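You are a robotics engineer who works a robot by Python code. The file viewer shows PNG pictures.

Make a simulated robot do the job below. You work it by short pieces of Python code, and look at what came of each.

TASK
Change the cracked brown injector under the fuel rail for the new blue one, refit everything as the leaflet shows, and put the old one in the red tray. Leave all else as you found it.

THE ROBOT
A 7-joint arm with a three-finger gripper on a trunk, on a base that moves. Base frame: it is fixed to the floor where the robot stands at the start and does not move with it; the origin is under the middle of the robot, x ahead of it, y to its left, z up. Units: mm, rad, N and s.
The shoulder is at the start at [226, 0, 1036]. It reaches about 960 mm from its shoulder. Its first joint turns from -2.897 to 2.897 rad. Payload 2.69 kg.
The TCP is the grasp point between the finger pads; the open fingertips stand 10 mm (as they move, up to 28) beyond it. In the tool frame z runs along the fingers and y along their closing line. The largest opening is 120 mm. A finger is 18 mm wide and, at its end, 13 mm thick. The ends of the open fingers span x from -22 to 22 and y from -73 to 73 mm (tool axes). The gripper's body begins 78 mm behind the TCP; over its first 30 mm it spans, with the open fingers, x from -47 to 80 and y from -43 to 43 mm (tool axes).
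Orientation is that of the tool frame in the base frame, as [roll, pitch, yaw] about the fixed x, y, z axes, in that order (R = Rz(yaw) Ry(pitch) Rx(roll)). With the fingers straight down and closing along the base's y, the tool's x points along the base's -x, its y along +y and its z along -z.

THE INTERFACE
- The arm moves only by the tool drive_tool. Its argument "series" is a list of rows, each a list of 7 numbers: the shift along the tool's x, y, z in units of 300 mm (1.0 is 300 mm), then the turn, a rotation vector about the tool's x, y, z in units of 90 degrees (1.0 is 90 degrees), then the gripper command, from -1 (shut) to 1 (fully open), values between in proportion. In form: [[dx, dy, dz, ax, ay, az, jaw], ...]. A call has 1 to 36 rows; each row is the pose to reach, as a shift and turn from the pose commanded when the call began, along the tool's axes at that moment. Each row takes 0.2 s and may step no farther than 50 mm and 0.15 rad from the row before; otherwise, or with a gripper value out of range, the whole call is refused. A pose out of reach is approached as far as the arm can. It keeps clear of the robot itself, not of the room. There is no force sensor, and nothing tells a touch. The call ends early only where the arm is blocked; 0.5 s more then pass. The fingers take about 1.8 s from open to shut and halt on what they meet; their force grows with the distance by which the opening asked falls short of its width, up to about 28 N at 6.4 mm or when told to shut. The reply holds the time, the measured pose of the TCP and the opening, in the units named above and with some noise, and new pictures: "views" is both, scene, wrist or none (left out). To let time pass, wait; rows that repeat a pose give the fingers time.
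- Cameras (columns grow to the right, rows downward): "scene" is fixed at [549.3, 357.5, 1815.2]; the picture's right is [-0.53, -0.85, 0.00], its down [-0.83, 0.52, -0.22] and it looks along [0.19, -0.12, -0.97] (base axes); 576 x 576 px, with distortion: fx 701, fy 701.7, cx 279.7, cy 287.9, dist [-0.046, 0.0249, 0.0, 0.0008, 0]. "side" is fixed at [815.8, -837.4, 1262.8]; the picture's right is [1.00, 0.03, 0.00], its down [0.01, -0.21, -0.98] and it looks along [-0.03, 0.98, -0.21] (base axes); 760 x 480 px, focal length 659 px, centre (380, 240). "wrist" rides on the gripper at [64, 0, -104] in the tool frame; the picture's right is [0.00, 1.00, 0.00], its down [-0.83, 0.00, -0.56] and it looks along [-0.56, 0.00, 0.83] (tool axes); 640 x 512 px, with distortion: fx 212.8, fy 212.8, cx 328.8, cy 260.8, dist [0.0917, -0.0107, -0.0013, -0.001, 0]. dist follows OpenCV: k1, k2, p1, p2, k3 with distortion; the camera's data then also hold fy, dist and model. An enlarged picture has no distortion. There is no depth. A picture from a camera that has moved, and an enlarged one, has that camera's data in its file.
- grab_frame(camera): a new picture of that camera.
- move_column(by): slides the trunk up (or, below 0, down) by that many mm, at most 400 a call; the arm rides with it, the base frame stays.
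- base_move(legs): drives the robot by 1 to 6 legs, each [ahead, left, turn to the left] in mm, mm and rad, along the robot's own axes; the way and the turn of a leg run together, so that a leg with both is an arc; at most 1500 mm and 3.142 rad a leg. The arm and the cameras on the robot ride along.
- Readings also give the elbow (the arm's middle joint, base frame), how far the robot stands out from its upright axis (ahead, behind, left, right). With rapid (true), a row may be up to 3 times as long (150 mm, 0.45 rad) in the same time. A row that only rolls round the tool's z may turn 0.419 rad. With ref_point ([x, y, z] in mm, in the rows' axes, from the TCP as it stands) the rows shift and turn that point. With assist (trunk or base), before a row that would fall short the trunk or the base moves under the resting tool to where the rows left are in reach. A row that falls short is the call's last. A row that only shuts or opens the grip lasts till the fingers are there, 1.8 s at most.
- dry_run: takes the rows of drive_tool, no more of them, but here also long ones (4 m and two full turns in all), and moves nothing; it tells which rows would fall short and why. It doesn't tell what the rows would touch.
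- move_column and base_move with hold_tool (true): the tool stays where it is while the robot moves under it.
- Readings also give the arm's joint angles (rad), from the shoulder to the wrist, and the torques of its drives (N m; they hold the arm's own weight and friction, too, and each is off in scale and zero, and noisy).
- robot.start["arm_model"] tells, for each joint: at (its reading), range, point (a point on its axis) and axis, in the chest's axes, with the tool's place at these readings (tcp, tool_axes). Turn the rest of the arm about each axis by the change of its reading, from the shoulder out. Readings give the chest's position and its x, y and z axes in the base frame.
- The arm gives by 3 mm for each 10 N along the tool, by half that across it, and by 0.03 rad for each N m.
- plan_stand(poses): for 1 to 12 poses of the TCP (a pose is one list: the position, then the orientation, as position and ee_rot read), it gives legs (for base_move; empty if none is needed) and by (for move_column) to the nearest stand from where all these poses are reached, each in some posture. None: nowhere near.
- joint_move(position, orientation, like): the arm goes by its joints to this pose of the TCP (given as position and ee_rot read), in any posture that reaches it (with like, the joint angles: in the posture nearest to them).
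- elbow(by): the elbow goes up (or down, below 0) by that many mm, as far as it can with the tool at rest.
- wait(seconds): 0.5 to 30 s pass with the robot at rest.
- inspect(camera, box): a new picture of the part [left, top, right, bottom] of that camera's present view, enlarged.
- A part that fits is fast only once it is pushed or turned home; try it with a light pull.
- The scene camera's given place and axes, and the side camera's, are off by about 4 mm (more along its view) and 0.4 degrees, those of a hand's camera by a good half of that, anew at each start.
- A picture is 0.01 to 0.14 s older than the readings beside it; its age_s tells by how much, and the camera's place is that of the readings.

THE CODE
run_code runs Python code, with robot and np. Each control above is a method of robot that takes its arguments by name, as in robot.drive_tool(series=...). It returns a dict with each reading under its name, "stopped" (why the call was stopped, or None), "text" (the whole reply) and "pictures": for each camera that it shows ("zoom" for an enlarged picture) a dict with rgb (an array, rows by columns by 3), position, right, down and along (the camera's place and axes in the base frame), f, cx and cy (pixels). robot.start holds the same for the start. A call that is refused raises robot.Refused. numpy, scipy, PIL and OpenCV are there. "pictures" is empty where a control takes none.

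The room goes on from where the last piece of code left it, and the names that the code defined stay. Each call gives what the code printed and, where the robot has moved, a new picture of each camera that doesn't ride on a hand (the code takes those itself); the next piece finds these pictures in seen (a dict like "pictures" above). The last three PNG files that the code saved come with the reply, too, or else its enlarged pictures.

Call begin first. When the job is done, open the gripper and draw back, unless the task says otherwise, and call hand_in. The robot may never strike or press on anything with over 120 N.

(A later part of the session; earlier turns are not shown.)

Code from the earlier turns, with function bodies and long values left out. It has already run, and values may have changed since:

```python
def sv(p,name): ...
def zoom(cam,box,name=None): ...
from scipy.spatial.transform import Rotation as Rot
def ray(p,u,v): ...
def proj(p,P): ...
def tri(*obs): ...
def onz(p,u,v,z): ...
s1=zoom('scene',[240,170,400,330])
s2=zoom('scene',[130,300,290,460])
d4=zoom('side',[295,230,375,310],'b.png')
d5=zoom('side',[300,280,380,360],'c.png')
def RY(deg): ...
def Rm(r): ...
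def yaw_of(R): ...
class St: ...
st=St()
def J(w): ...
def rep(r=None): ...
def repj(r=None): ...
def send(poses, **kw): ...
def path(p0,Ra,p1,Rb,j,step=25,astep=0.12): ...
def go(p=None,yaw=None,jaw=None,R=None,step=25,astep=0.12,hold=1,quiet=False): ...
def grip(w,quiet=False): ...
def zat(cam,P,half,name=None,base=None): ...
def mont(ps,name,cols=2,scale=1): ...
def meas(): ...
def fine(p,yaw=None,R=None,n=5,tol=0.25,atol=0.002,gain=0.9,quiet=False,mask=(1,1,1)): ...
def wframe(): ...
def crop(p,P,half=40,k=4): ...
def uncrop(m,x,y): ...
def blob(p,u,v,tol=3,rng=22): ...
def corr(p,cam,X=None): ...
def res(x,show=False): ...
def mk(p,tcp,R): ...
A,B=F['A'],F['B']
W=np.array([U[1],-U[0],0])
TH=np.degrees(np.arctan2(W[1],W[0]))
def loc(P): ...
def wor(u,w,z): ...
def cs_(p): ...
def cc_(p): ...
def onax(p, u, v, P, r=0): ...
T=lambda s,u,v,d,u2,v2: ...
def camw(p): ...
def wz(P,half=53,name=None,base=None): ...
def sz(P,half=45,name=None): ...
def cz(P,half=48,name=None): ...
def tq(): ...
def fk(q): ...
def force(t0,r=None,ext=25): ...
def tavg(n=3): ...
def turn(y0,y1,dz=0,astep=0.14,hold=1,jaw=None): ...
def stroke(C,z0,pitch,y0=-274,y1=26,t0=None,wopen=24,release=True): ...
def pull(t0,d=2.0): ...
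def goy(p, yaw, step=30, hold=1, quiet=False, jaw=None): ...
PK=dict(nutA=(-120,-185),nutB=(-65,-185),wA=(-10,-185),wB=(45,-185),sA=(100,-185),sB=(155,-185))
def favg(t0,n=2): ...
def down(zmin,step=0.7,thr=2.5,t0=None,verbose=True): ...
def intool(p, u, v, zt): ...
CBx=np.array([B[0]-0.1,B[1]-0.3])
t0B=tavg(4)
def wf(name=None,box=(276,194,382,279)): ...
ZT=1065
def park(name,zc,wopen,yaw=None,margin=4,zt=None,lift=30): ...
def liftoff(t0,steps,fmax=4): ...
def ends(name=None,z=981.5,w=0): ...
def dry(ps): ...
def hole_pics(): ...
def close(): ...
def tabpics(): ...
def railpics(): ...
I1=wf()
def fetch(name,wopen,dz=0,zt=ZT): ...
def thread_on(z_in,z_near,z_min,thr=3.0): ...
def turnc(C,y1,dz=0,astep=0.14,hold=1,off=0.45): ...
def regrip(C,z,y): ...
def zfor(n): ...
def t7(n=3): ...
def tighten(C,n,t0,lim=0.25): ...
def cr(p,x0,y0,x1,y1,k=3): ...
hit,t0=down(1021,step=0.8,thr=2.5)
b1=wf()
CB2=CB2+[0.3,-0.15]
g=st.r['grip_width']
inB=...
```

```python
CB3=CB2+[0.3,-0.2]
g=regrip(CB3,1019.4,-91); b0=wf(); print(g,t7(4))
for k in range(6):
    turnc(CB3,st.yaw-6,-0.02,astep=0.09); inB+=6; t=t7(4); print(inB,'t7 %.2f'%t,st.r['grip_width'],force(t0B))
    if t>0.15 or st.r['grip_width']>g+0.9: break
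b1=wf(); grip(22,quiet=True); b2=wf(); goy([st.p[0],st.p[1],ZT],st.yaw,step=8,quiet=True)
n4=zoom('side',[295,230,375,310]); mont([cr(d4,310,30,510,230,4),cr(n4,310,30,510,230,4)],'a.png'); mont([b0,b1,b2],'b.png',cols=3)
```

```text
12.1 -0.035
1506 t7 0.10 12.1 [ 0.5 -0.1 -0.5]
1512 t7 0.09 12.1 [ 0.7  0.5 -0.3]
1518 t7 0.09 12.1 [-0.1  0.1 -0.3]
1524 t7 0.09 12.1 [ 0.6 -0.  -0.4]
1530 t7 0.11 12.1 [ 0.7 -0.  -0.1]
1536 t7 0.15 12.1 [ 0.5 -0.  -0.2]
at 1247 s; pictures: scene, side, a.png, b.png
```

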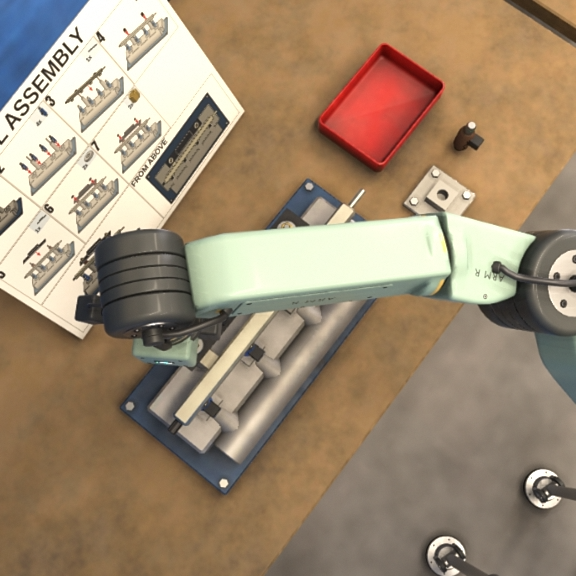

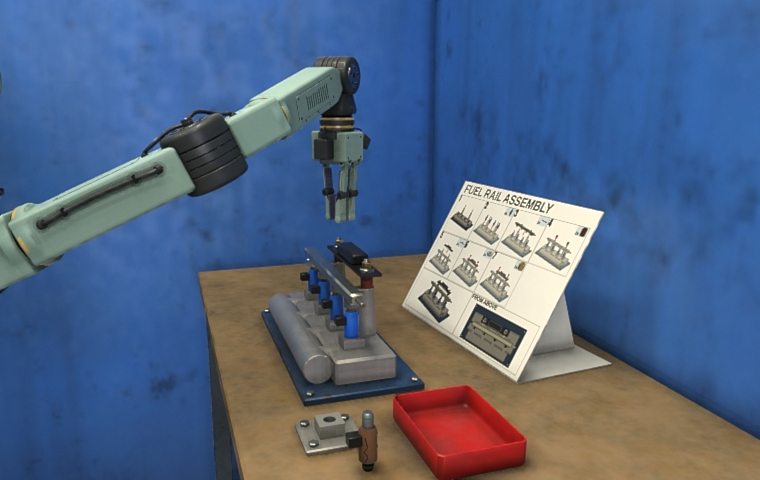

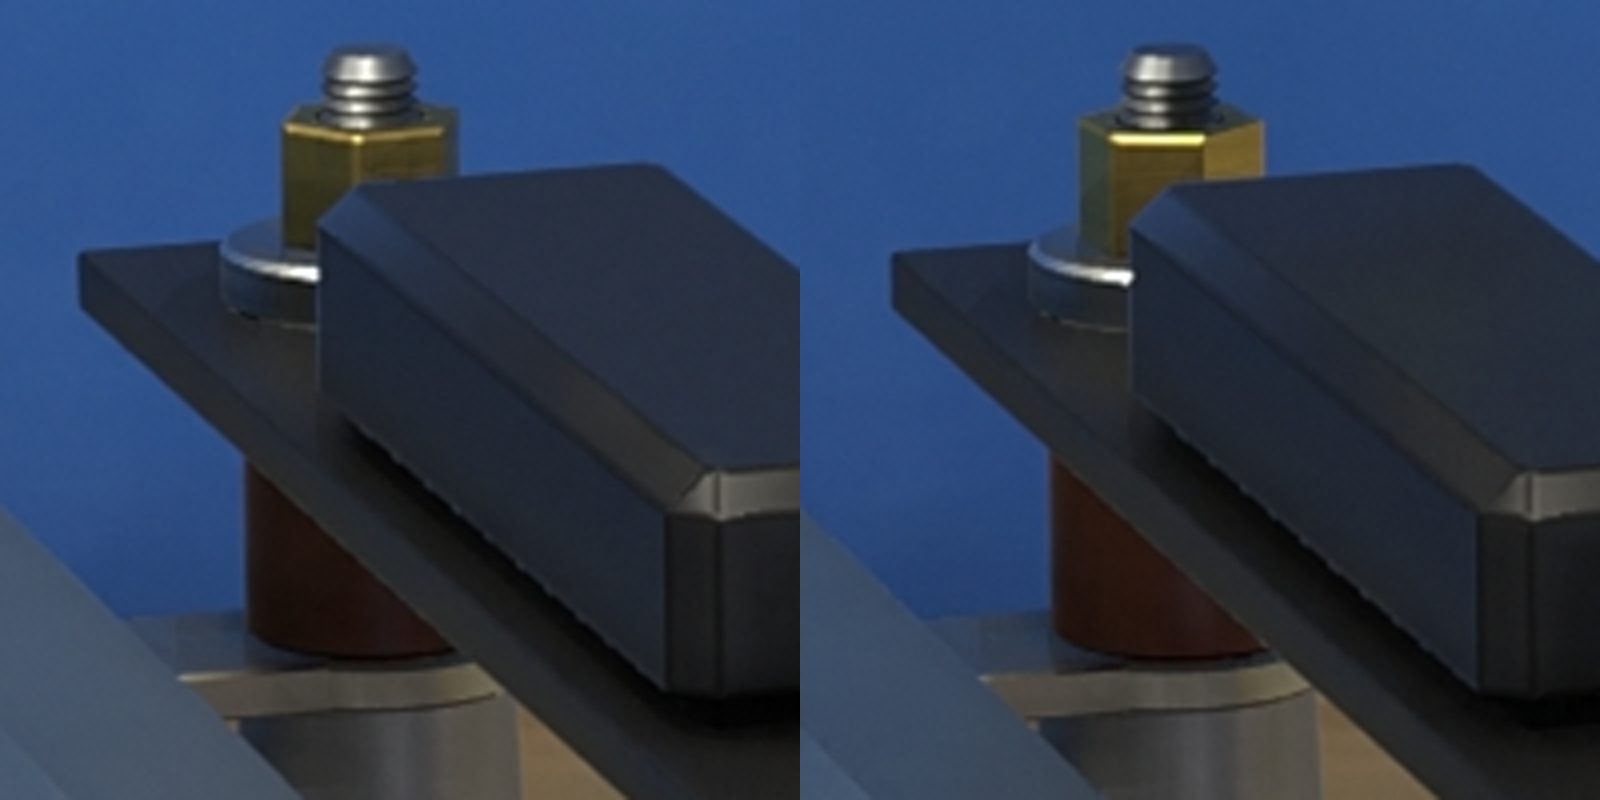

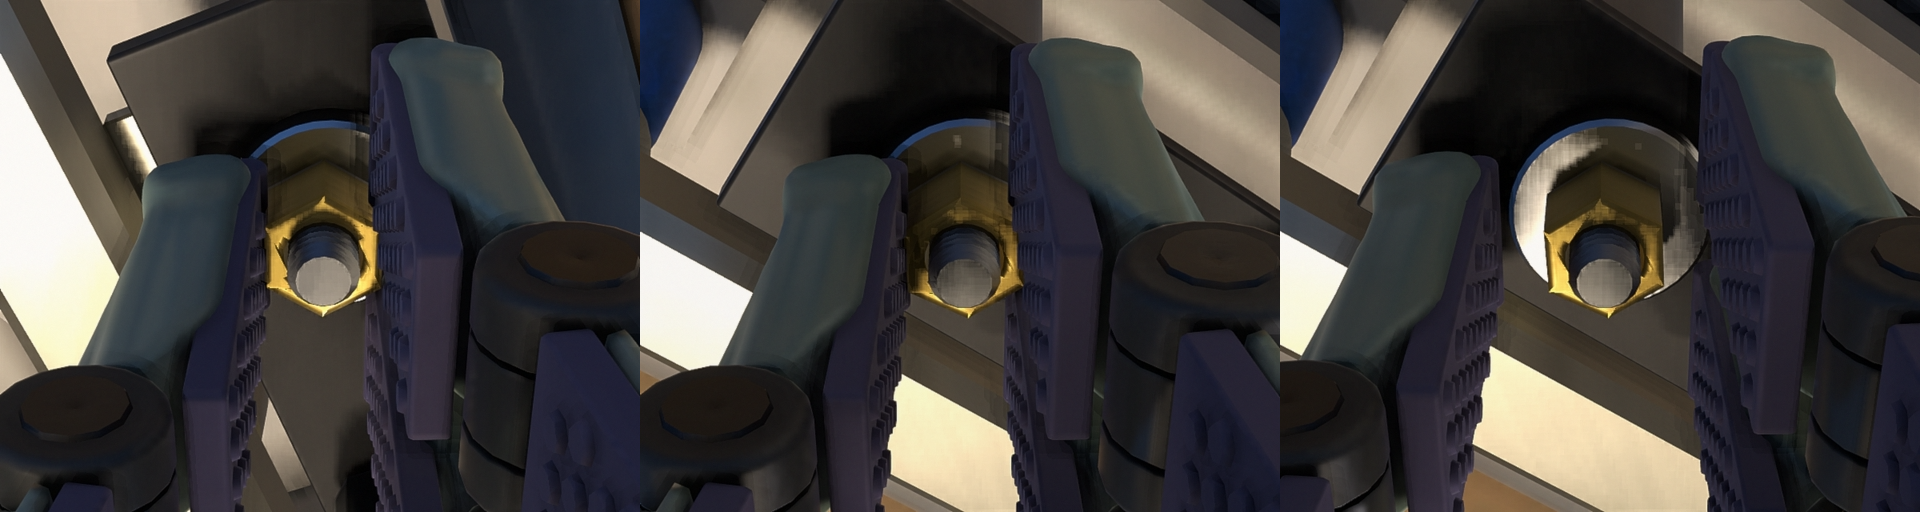

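```python
def RT(yaw,tilt):
    # tilt>0: the fingers swing toward the camera's side
    return RY(yaw)@Rot.from_euler('y',tilt,degrees=True).as_matrix()
Rg=RT(TH-180,60); print(Rg[:,2],Rg[:,2]@W)
G=wor(*PK['old'],856); pg=G-21*Rg[:,2]
grip(50,quiet=True); goy([st.p[0],st.p[1],1080],st.yaw,quiet=True); goy(wor(-310,-170,1040),TH-180); repj()
def dryR(ps):
    rows=[]
    for p,R in ps:
        d=st.R.T@(np.array(p)-st.p)/300; a=Rot.from_matrix(st.R.T@R).as_rotvec()/(np.pi/2)
        rows.append([float(x) for x in (*d,*a,st.jaw)])
    return robot.dry_run(series=rows)['text']
Rf=RT(-25,-30); Gf=wor(-285,36,845); pf=Gf-21*Rf[:,2]
print(dryR([(pg-60*Rg[:,2]+[0,0,80],Rg),(pg-60*Rg[:,2],Rg),(pg,Rg),(pg+[0,0,120],Rg),(pg+[0,0,120],RT(TH-180,0)),(pf+[0,0,120],RT(-25,0)),(pf+[0,0,120],Rf),(pf,Rf)]))
```

```text
[ 0.81  0.3  -0.5 ] 0.8660254037844385
t1253 pos [ 711.  -138.9 1040.1] err [ 0.59 -0.13  0.1 ] rerr(mrad) [-0.  3. -1.] yaw -160.0 grip 49.8 stop None
 q [1.124, 1.906, -1.274, 1.576, -1.218, 1.854, 0.201] tq [1.34, 14.96, 9.07, -2.32, -0.17, -0.17, 0.06] elbow [402.9, -289.0, 1166.9] chest [125.2, 0.3, 1036.6]
every row is in reach
at 1253 s; pictures: scene, side
```

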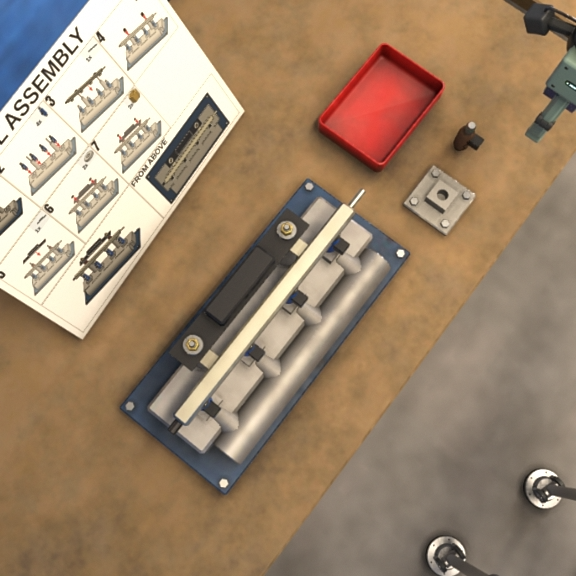

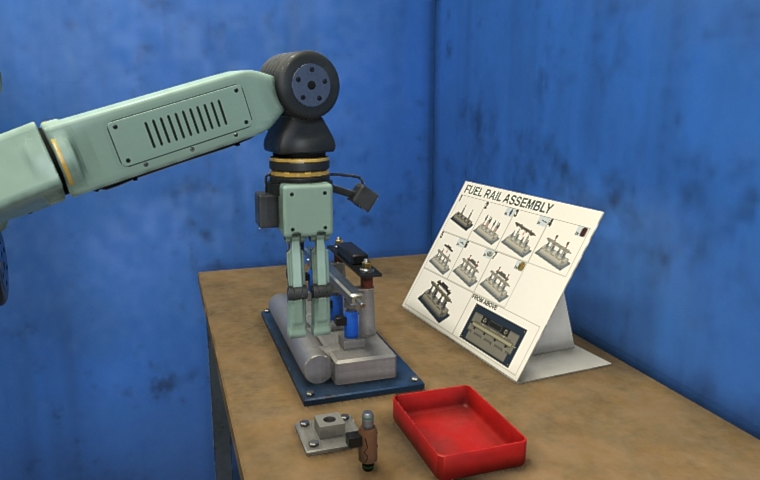

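```python
go(pg-60*Rg[:,2]+[0,0,90],R=Rg,step=15,astep=0.08); repj()
if not st.r['stopped']: go(pg-60*Rg[:,2],step=12); repj()
b=wz(G-[0,0,3.5],name='b.png',half=70); print(proj(camw(b),G-[0,0,3.5]),proj(camw(b),G+[0,0,37.5]))
```

```text
t1256 pos [ 714.7 -135.7  986.6] err [-0.27  1.41  0.1 ] rerr(mrad) [0. 1. 2.] yaw -159.9 grip 49.8 stop None
 q [1.649, 1.281, -1.213, 2.272, -1.799, 1.004, 0.236] tq [0.92, 10.95, 8.67, 1.04, -0.48, -1.63, -0.04] elbow [233.2, -348.9, 945.2] chest [125.3, 0.2, 1036.6]
t1259 pos [ 713.8 -135.2  897.6] err [-1.17  1.91  1.1 ] rerr(mrad) [ 0.  1. -0.] yaw -160.1 grip 49.8 stop None
 q [1.733, 1.138, -1.435, 2.29, -1.967, 0.913, 0.152] tq [0.81, 10.0, 8.45, 3.03, -0.23, -1.52, 0.0] elbow [208.9, -333.2, 889.0] chest [125.3, 0.2, 1036.2]
[303.74 266.23] [302.65  97.27]
at 1259 s; pictures: scene, side, b.png
```

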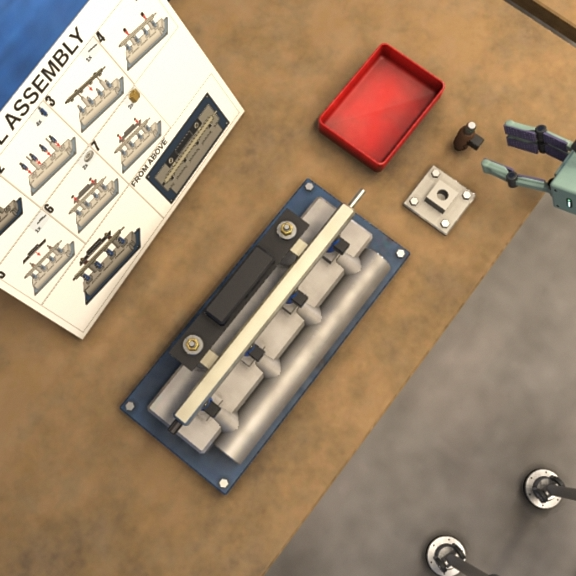

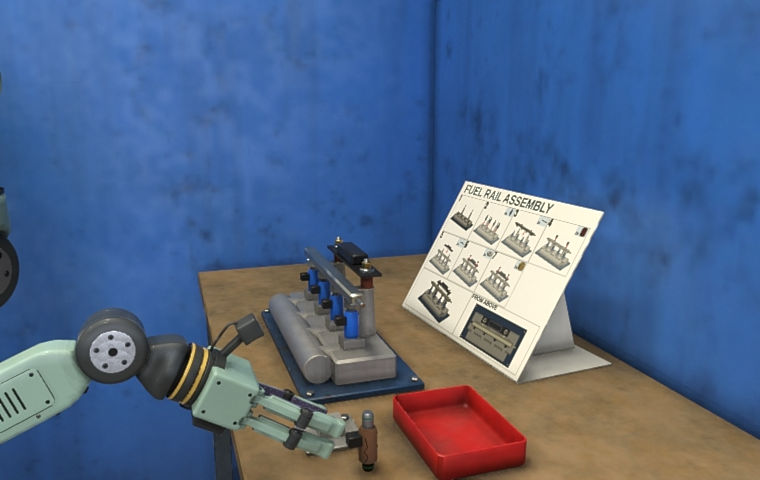

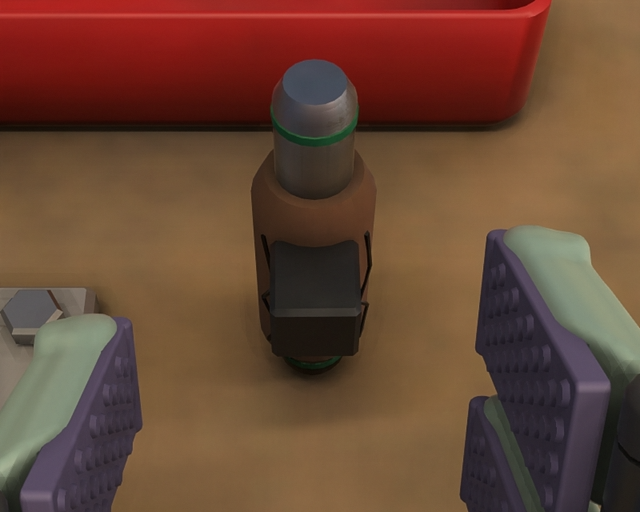

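```python
pg2=pg+1.5*Rg[:,1]
go(pg2-25*Rg[:,2],step=8); go(pg2,step=5); repj(); b0=wf('b.png'); a=sz(G,half=70,name='a.png')
print(intool(I1,322,300,15))
```

```text
t1260 pos [ 743.2 -126.8  878.4] err [-0.76  1.33 -0.6 ] rerr(mrad) [ 0.  3. -0.] yaw -160.1 grip 49.8 stop None
t1262 pos [ 764.3 -119.5  866.3] err [ 0.    1.22 -0.2 ] rerr(mrad) [ 0.  3. -0.] yaw -160.1 grip 49.8 stop None
 q [1.592, 1.098, -1.468, 2.171, -2.084, 0.876, 0.178] tq [1.07, 10.08, 9.0, 4.24, -0.44, -1.57, 0.02] elbow [253.8, -321.2, 874.7] chest [125.3, 0.2, 1036.2]
[-0.97  0.88 15.  ]
at 1262 s; pictures: scene, side, b.png, a.png
```

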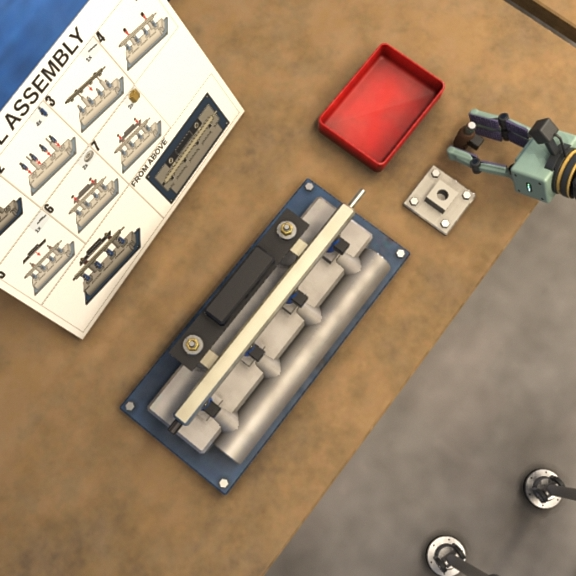

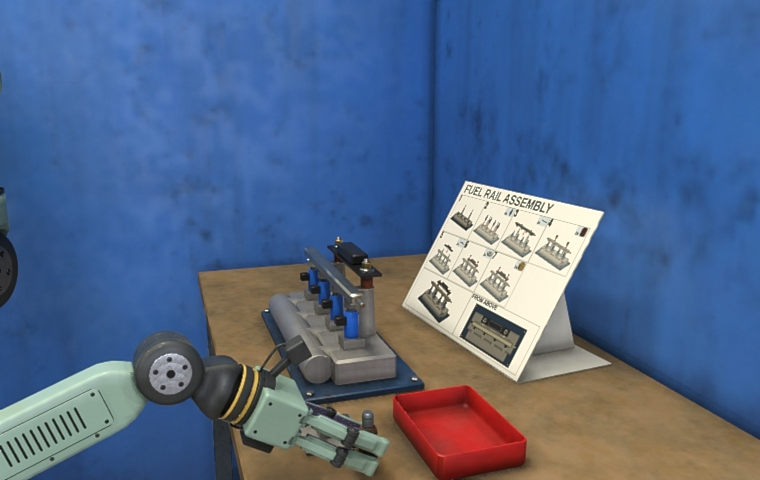

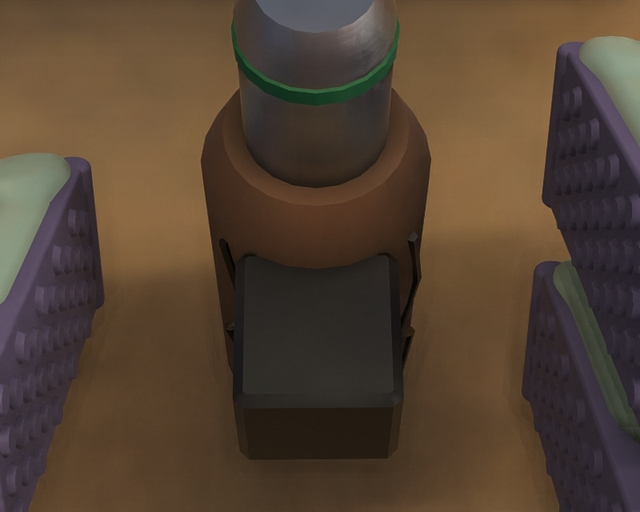

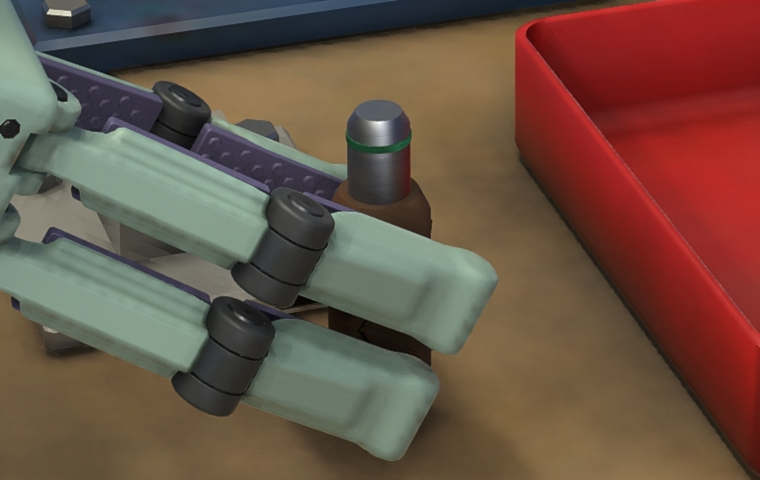

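```python
send([(st.p,st.R,J(28))]*3); print(close()); b0=wf(); go(st.p+[0,0,15],step=4); a0=sz(G+[0,0,10],half=70); b1=wf()
if st.r['grip_width']>18:
    go(st.p+[0,0,115],step=15); go(st.p+[0,0,20],R=RT(TH-180,0),astep=0.08); repj(); st.yaw=TH-180
    goy(wor(-285,0,1000),-25); go(pf+[0,0,70],R=Rf,step=15,astep=0.08); repj()
mont([b0,b1,wf()],'b.png',cols=3); mont([a0,sz(Gf+[0,0,50],half=70)],'a.png')
```

```text
23.2
t1266 pos [ 763.8 -119.7  881.1] err [-0.5   1.02 -0.4 ] rerr(mrad) [1. 4. 1.] yaw -160.1 grip 23.2 stop None
t1268 pos [ 764.4 -118.6  996.1] err [ 0.1   2.12 -0.4 ] rerr(mrad) [-0.  4. -0.] yaw -160.1 grip 23.2 stop None
t1271 pos [ 764.5 -119.4 1015.9] err [ 0.2   1.32 -0.6 ] rerr(mrad) [-5.  0. -3.] yaw -160.1 grip 23.2 stop None
 q [0.965, 1.855, -1.326, 1.426, -1.319, 1.847, 0.182] tq [1.0, 17.01, 8.75, -2.06, -0.23, -0.18, -0.01] elbow [448.8, -259.5, 1148.0] chest [125.2, 0.1, 1036.2]
t1275 pos [860.9 -56.6 998.9] err [-0.66  0.45 -1.1 ] rerr(mrad) [-7. -1. -0.] yaw -25.0 grip 23.2 stop None
t1277 pos [884.9 -38.4 932.5] err [-0.97  1.88 -0.69] rerr(mrad) [1. 1. 1.] yaw -25.0 grip 23.2 stop None
 q [0.773, 1.761, -1.511, 1.559, -1.874, 1.459, -1.895] tq [1.62, 16.73, 10.14, -1.54, -0.86, -0.61, 0.0] elbow [503.3, -222.6, 1107.5] chest [125.4, 0.3, 1036.8]
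at 1277 s; pictures: scene, side, b.png, a.png
```

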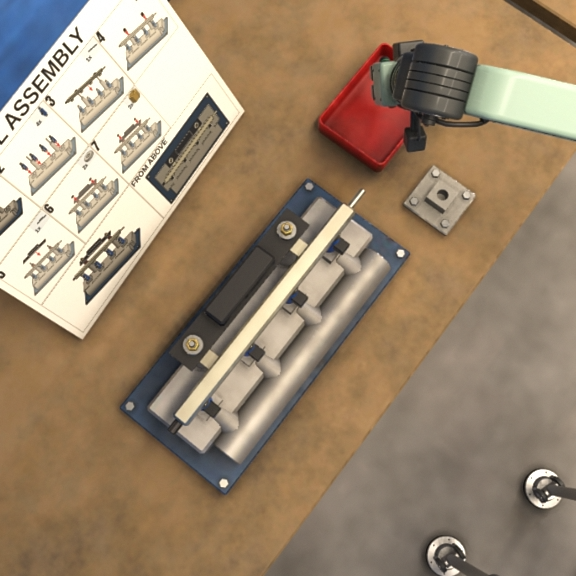

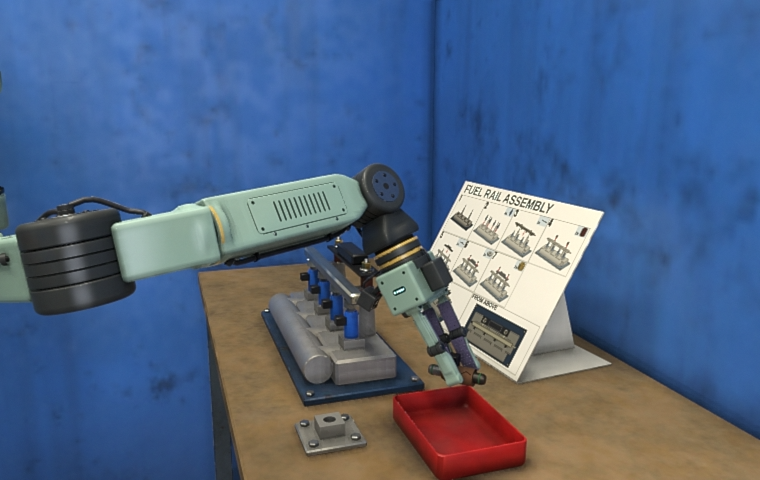

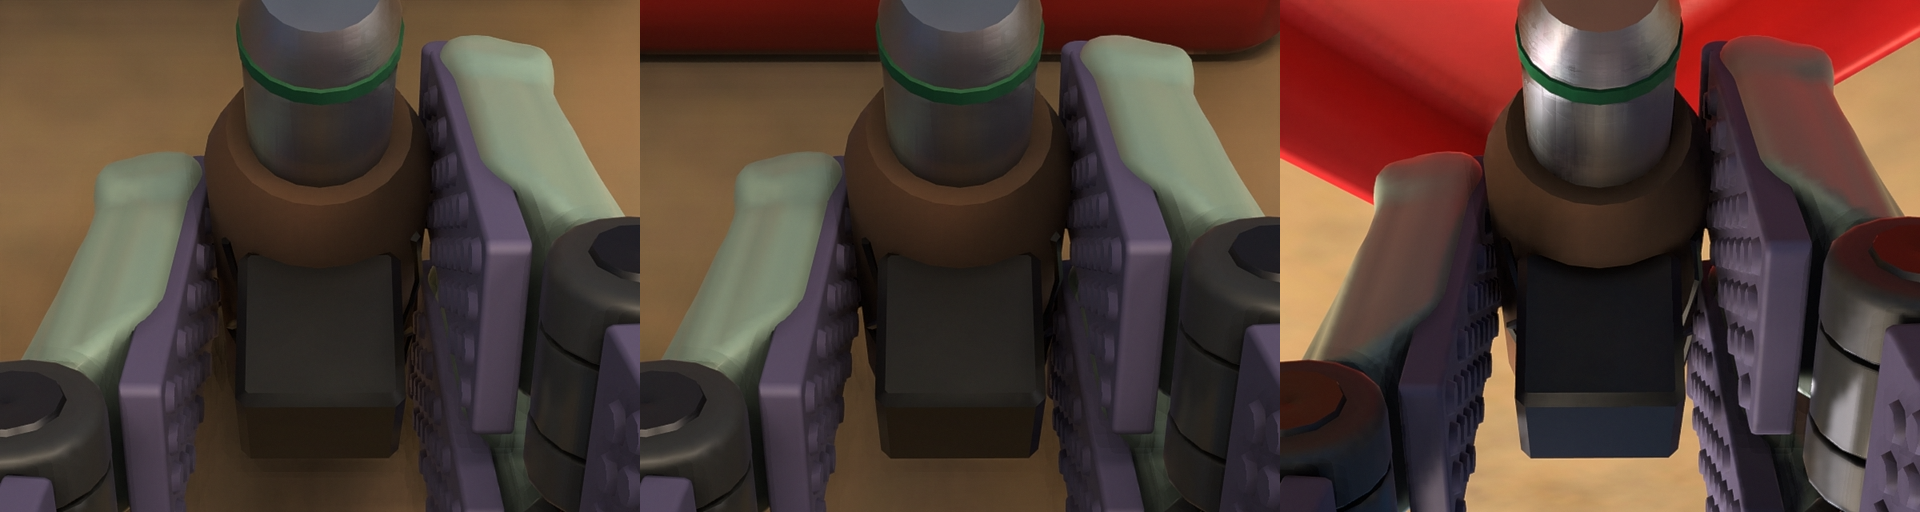

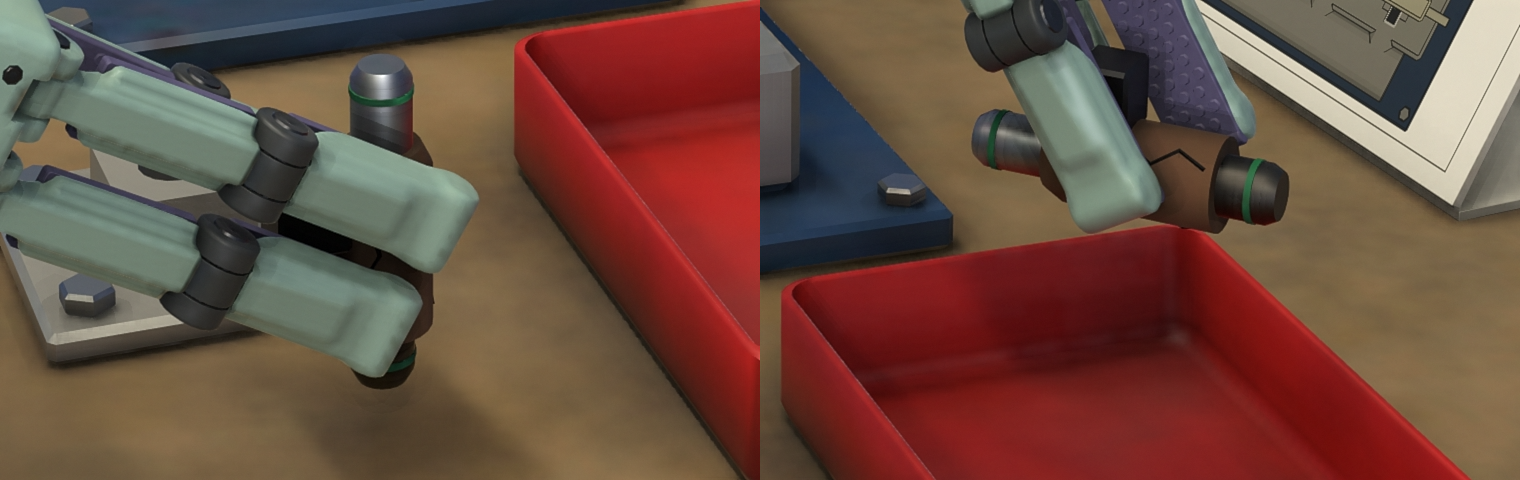

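```python
go(pf+[0,0,25],step=10,quiet=True); go(pf+[0,0,7],step=5,quiet=True); a0=sz(Gf,half=80)
hit,t0=down(pf[2]-12,step=1.0,thr=2.0); print(hit,st.p[2]-pf[2]+845)
if hit:
    go(st.p+[0,0,1.2],quiet=True); send([(st.p,st.R,J(21))]*2); grip(34); robot.wait(seconds=1); a1=sz(Gf,half=80)
    go(st.p+[0,0,40],step=6,quiet=True); go(st.p+[0,0,70],step=15)
    mont([a0,a1,sz(Gf,half=80)],'a.png')
```

```text
[(869.2, -0.2, 0.1, 0.1), (868.2, -0.5, 0.2, 0.5), (867.2, -0.3, 0.1, 0.5), (866.2, -0.3, 0.1, 0.5), (865.2, -0.7, 0.1, 0.6), (864.2, -0.5, 0.0, 0.6), (863.2, -0.7, -0.1, 0.6), (862.2, -1.0, 0.0, 0.8), (861.2, -0.5, -0.1, 0.4), (860.2, -0.8, -0.1, 0.9), (859.2, 0.1, -0.3, 2.6)]
True 841.0
t1290 pos [883.8 -40.5 859. ] err [-2.07 -0.22 -1.39] rerr(mrad) [2. 2. 1.] yaw -25.0 grip 33.9 stop None
t1294 pos [885.3 -39.7 969.7] err [-0.57  0.58 -0.69] rerr(mrad) [4. 1. 2.] yaw -25.0 grip 33.9 stop None
at 1294 s; pictures: scene, side, a.png
```

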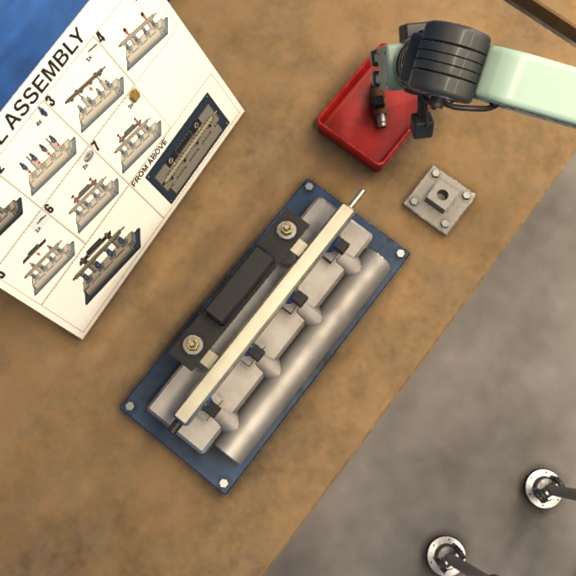

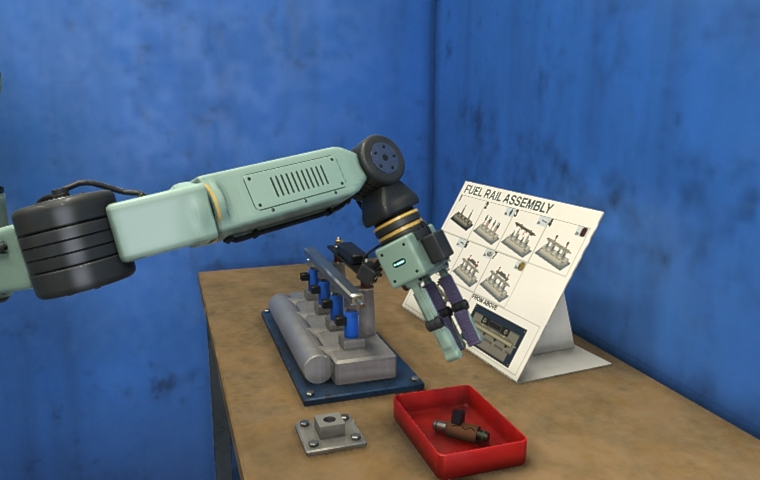

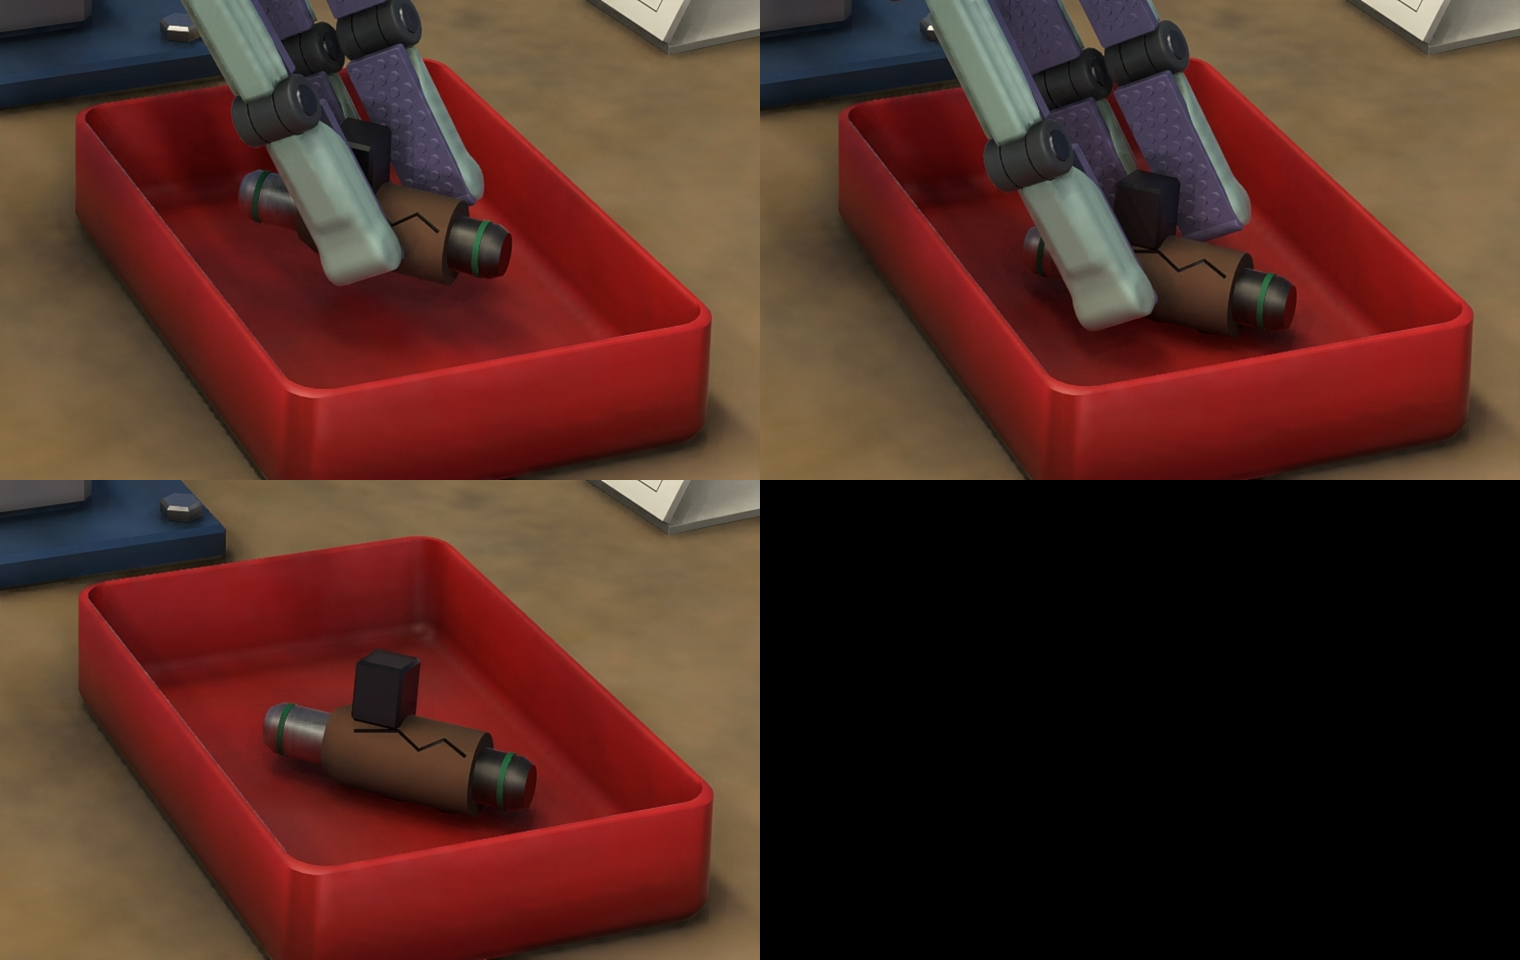

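```python
go(st.p+[0,0,60],R=RT(-25,0),step=15,astep=0.08,quiet=True); st.yaw=-25
goy([st.p[0]-60,st.p[1]-40,1070],-25,quiet=True); goy([560,-200,1080],-25,quiet=True); grip(120); repj(); robot.wait(seconds=3)
f1=zoom('side',[295,230,375,310]); f2=zoom('side',[300,280,380,360]); mont([d4,f1,d5,f2],'a.png')
g1=zoom('scene',[240,170,400,330]); g2=zoom('scene',[130,300,290,460]); mont([s1,g1,s2,g2],'b.png')
mont([zoom('side',[440,290,545,375]),zoom('scene',[310,35,480,240])],'c.png')
```

```text
t1301 pos [ 559.4 -199.5 1078.5] err [-0.6  0.5 -1.5] rerr(mrad) [-2. -1.  3.] yaw -24.8 grip 119.9 stop None
 q [1.592, 1.934, -1.054, 1.897, -1.037, 1.901, -2.215] tq [0.73, 11.56, 7.92, -4.0, -0.07, -0.21, -0.01] elbow [249.9, -329.3, 1177.8] chest [125.9, 0.0, 1036.7]
at 1304 s; pictures: scene, side, a.png, b.png, c.png
```

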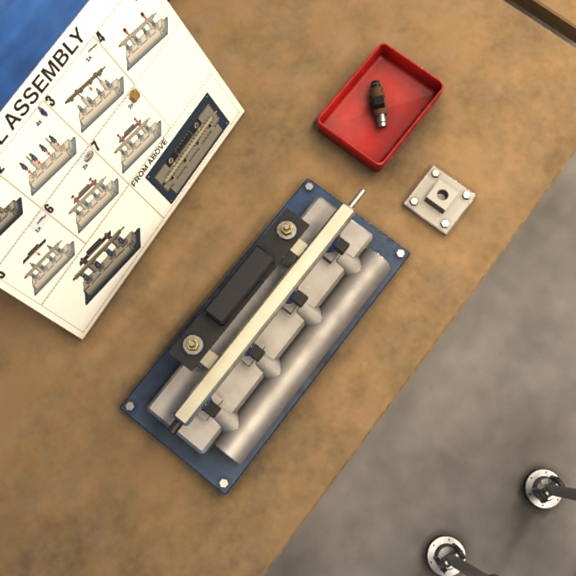

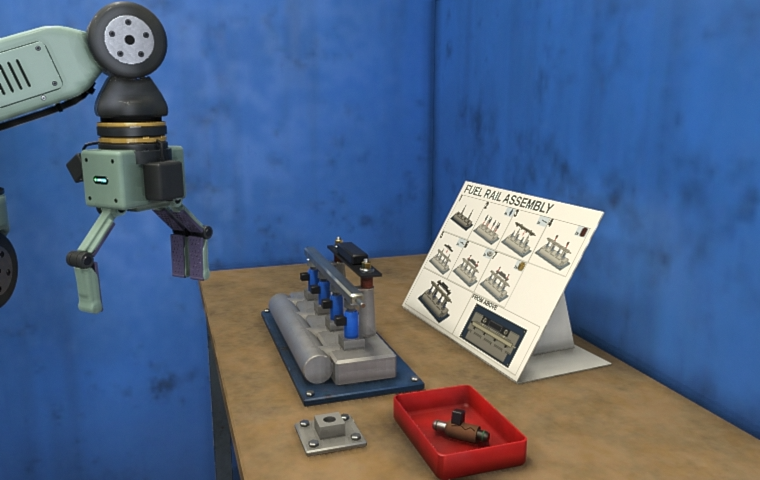

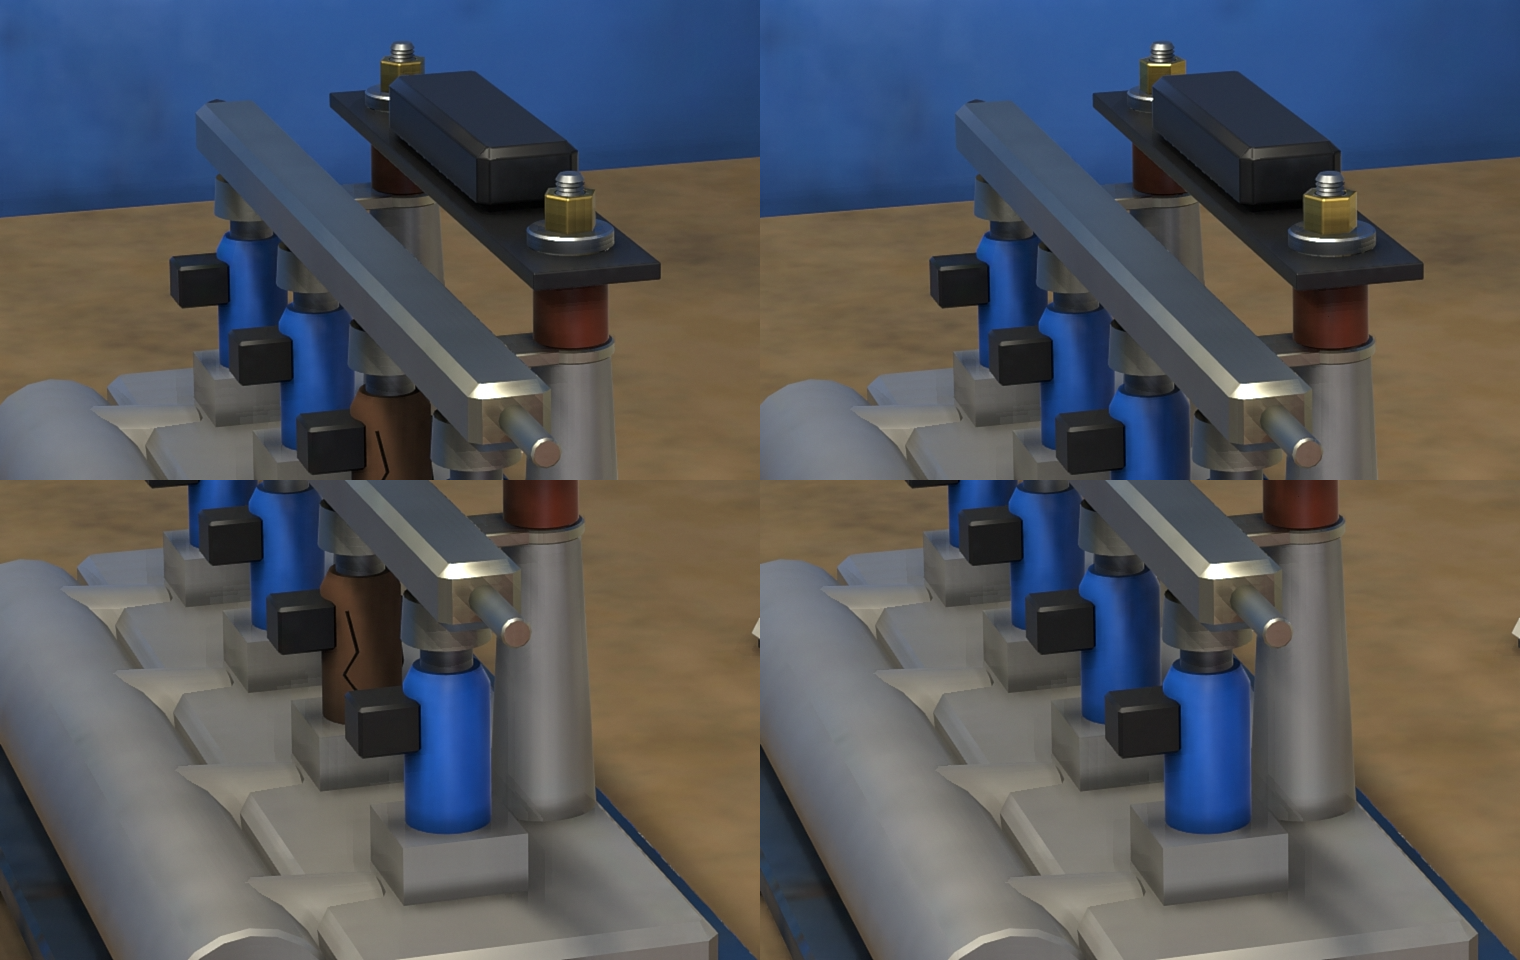

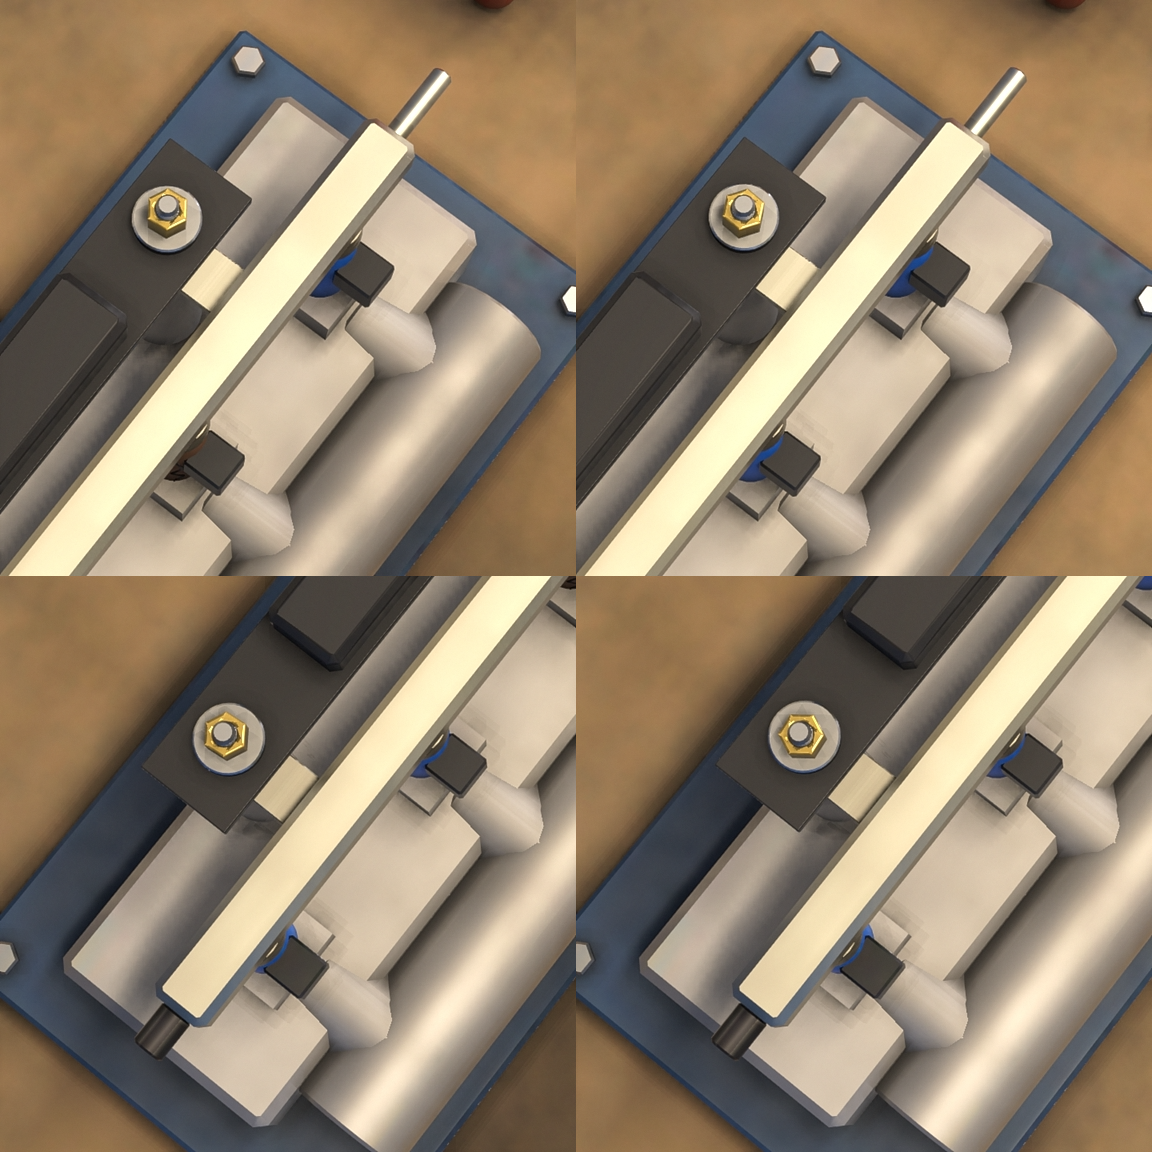

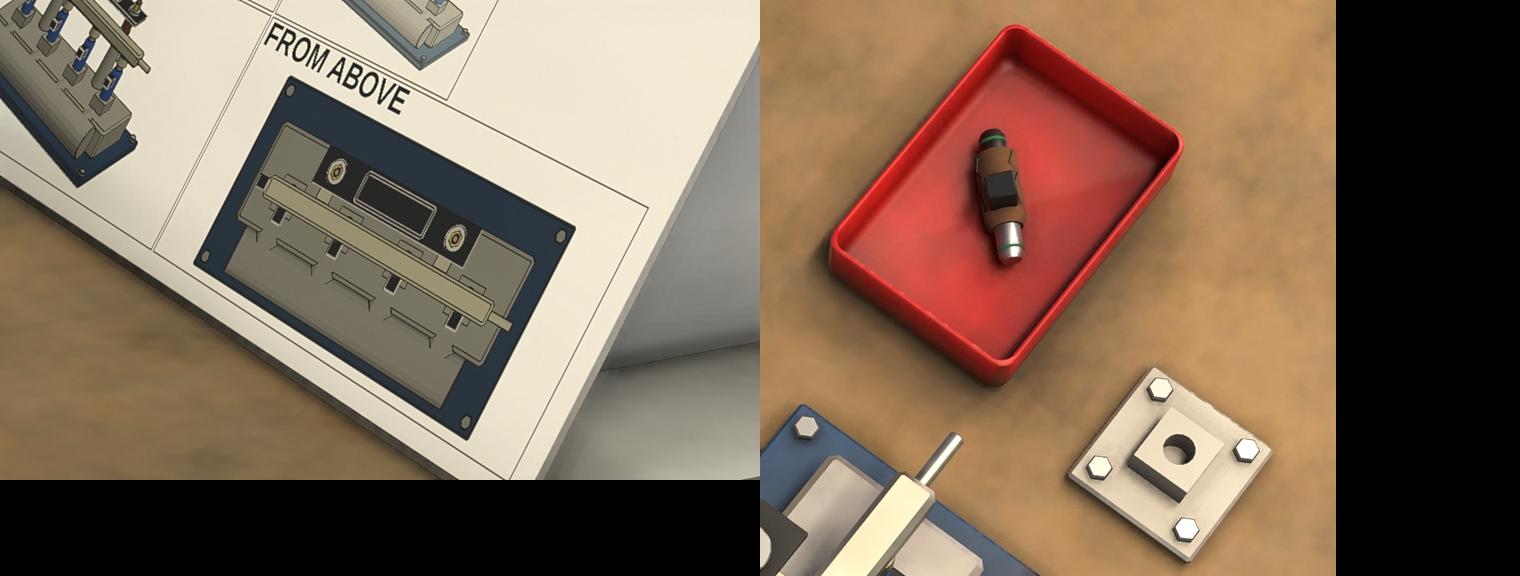

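Request:
hand_in()

```text
Handed in.
```

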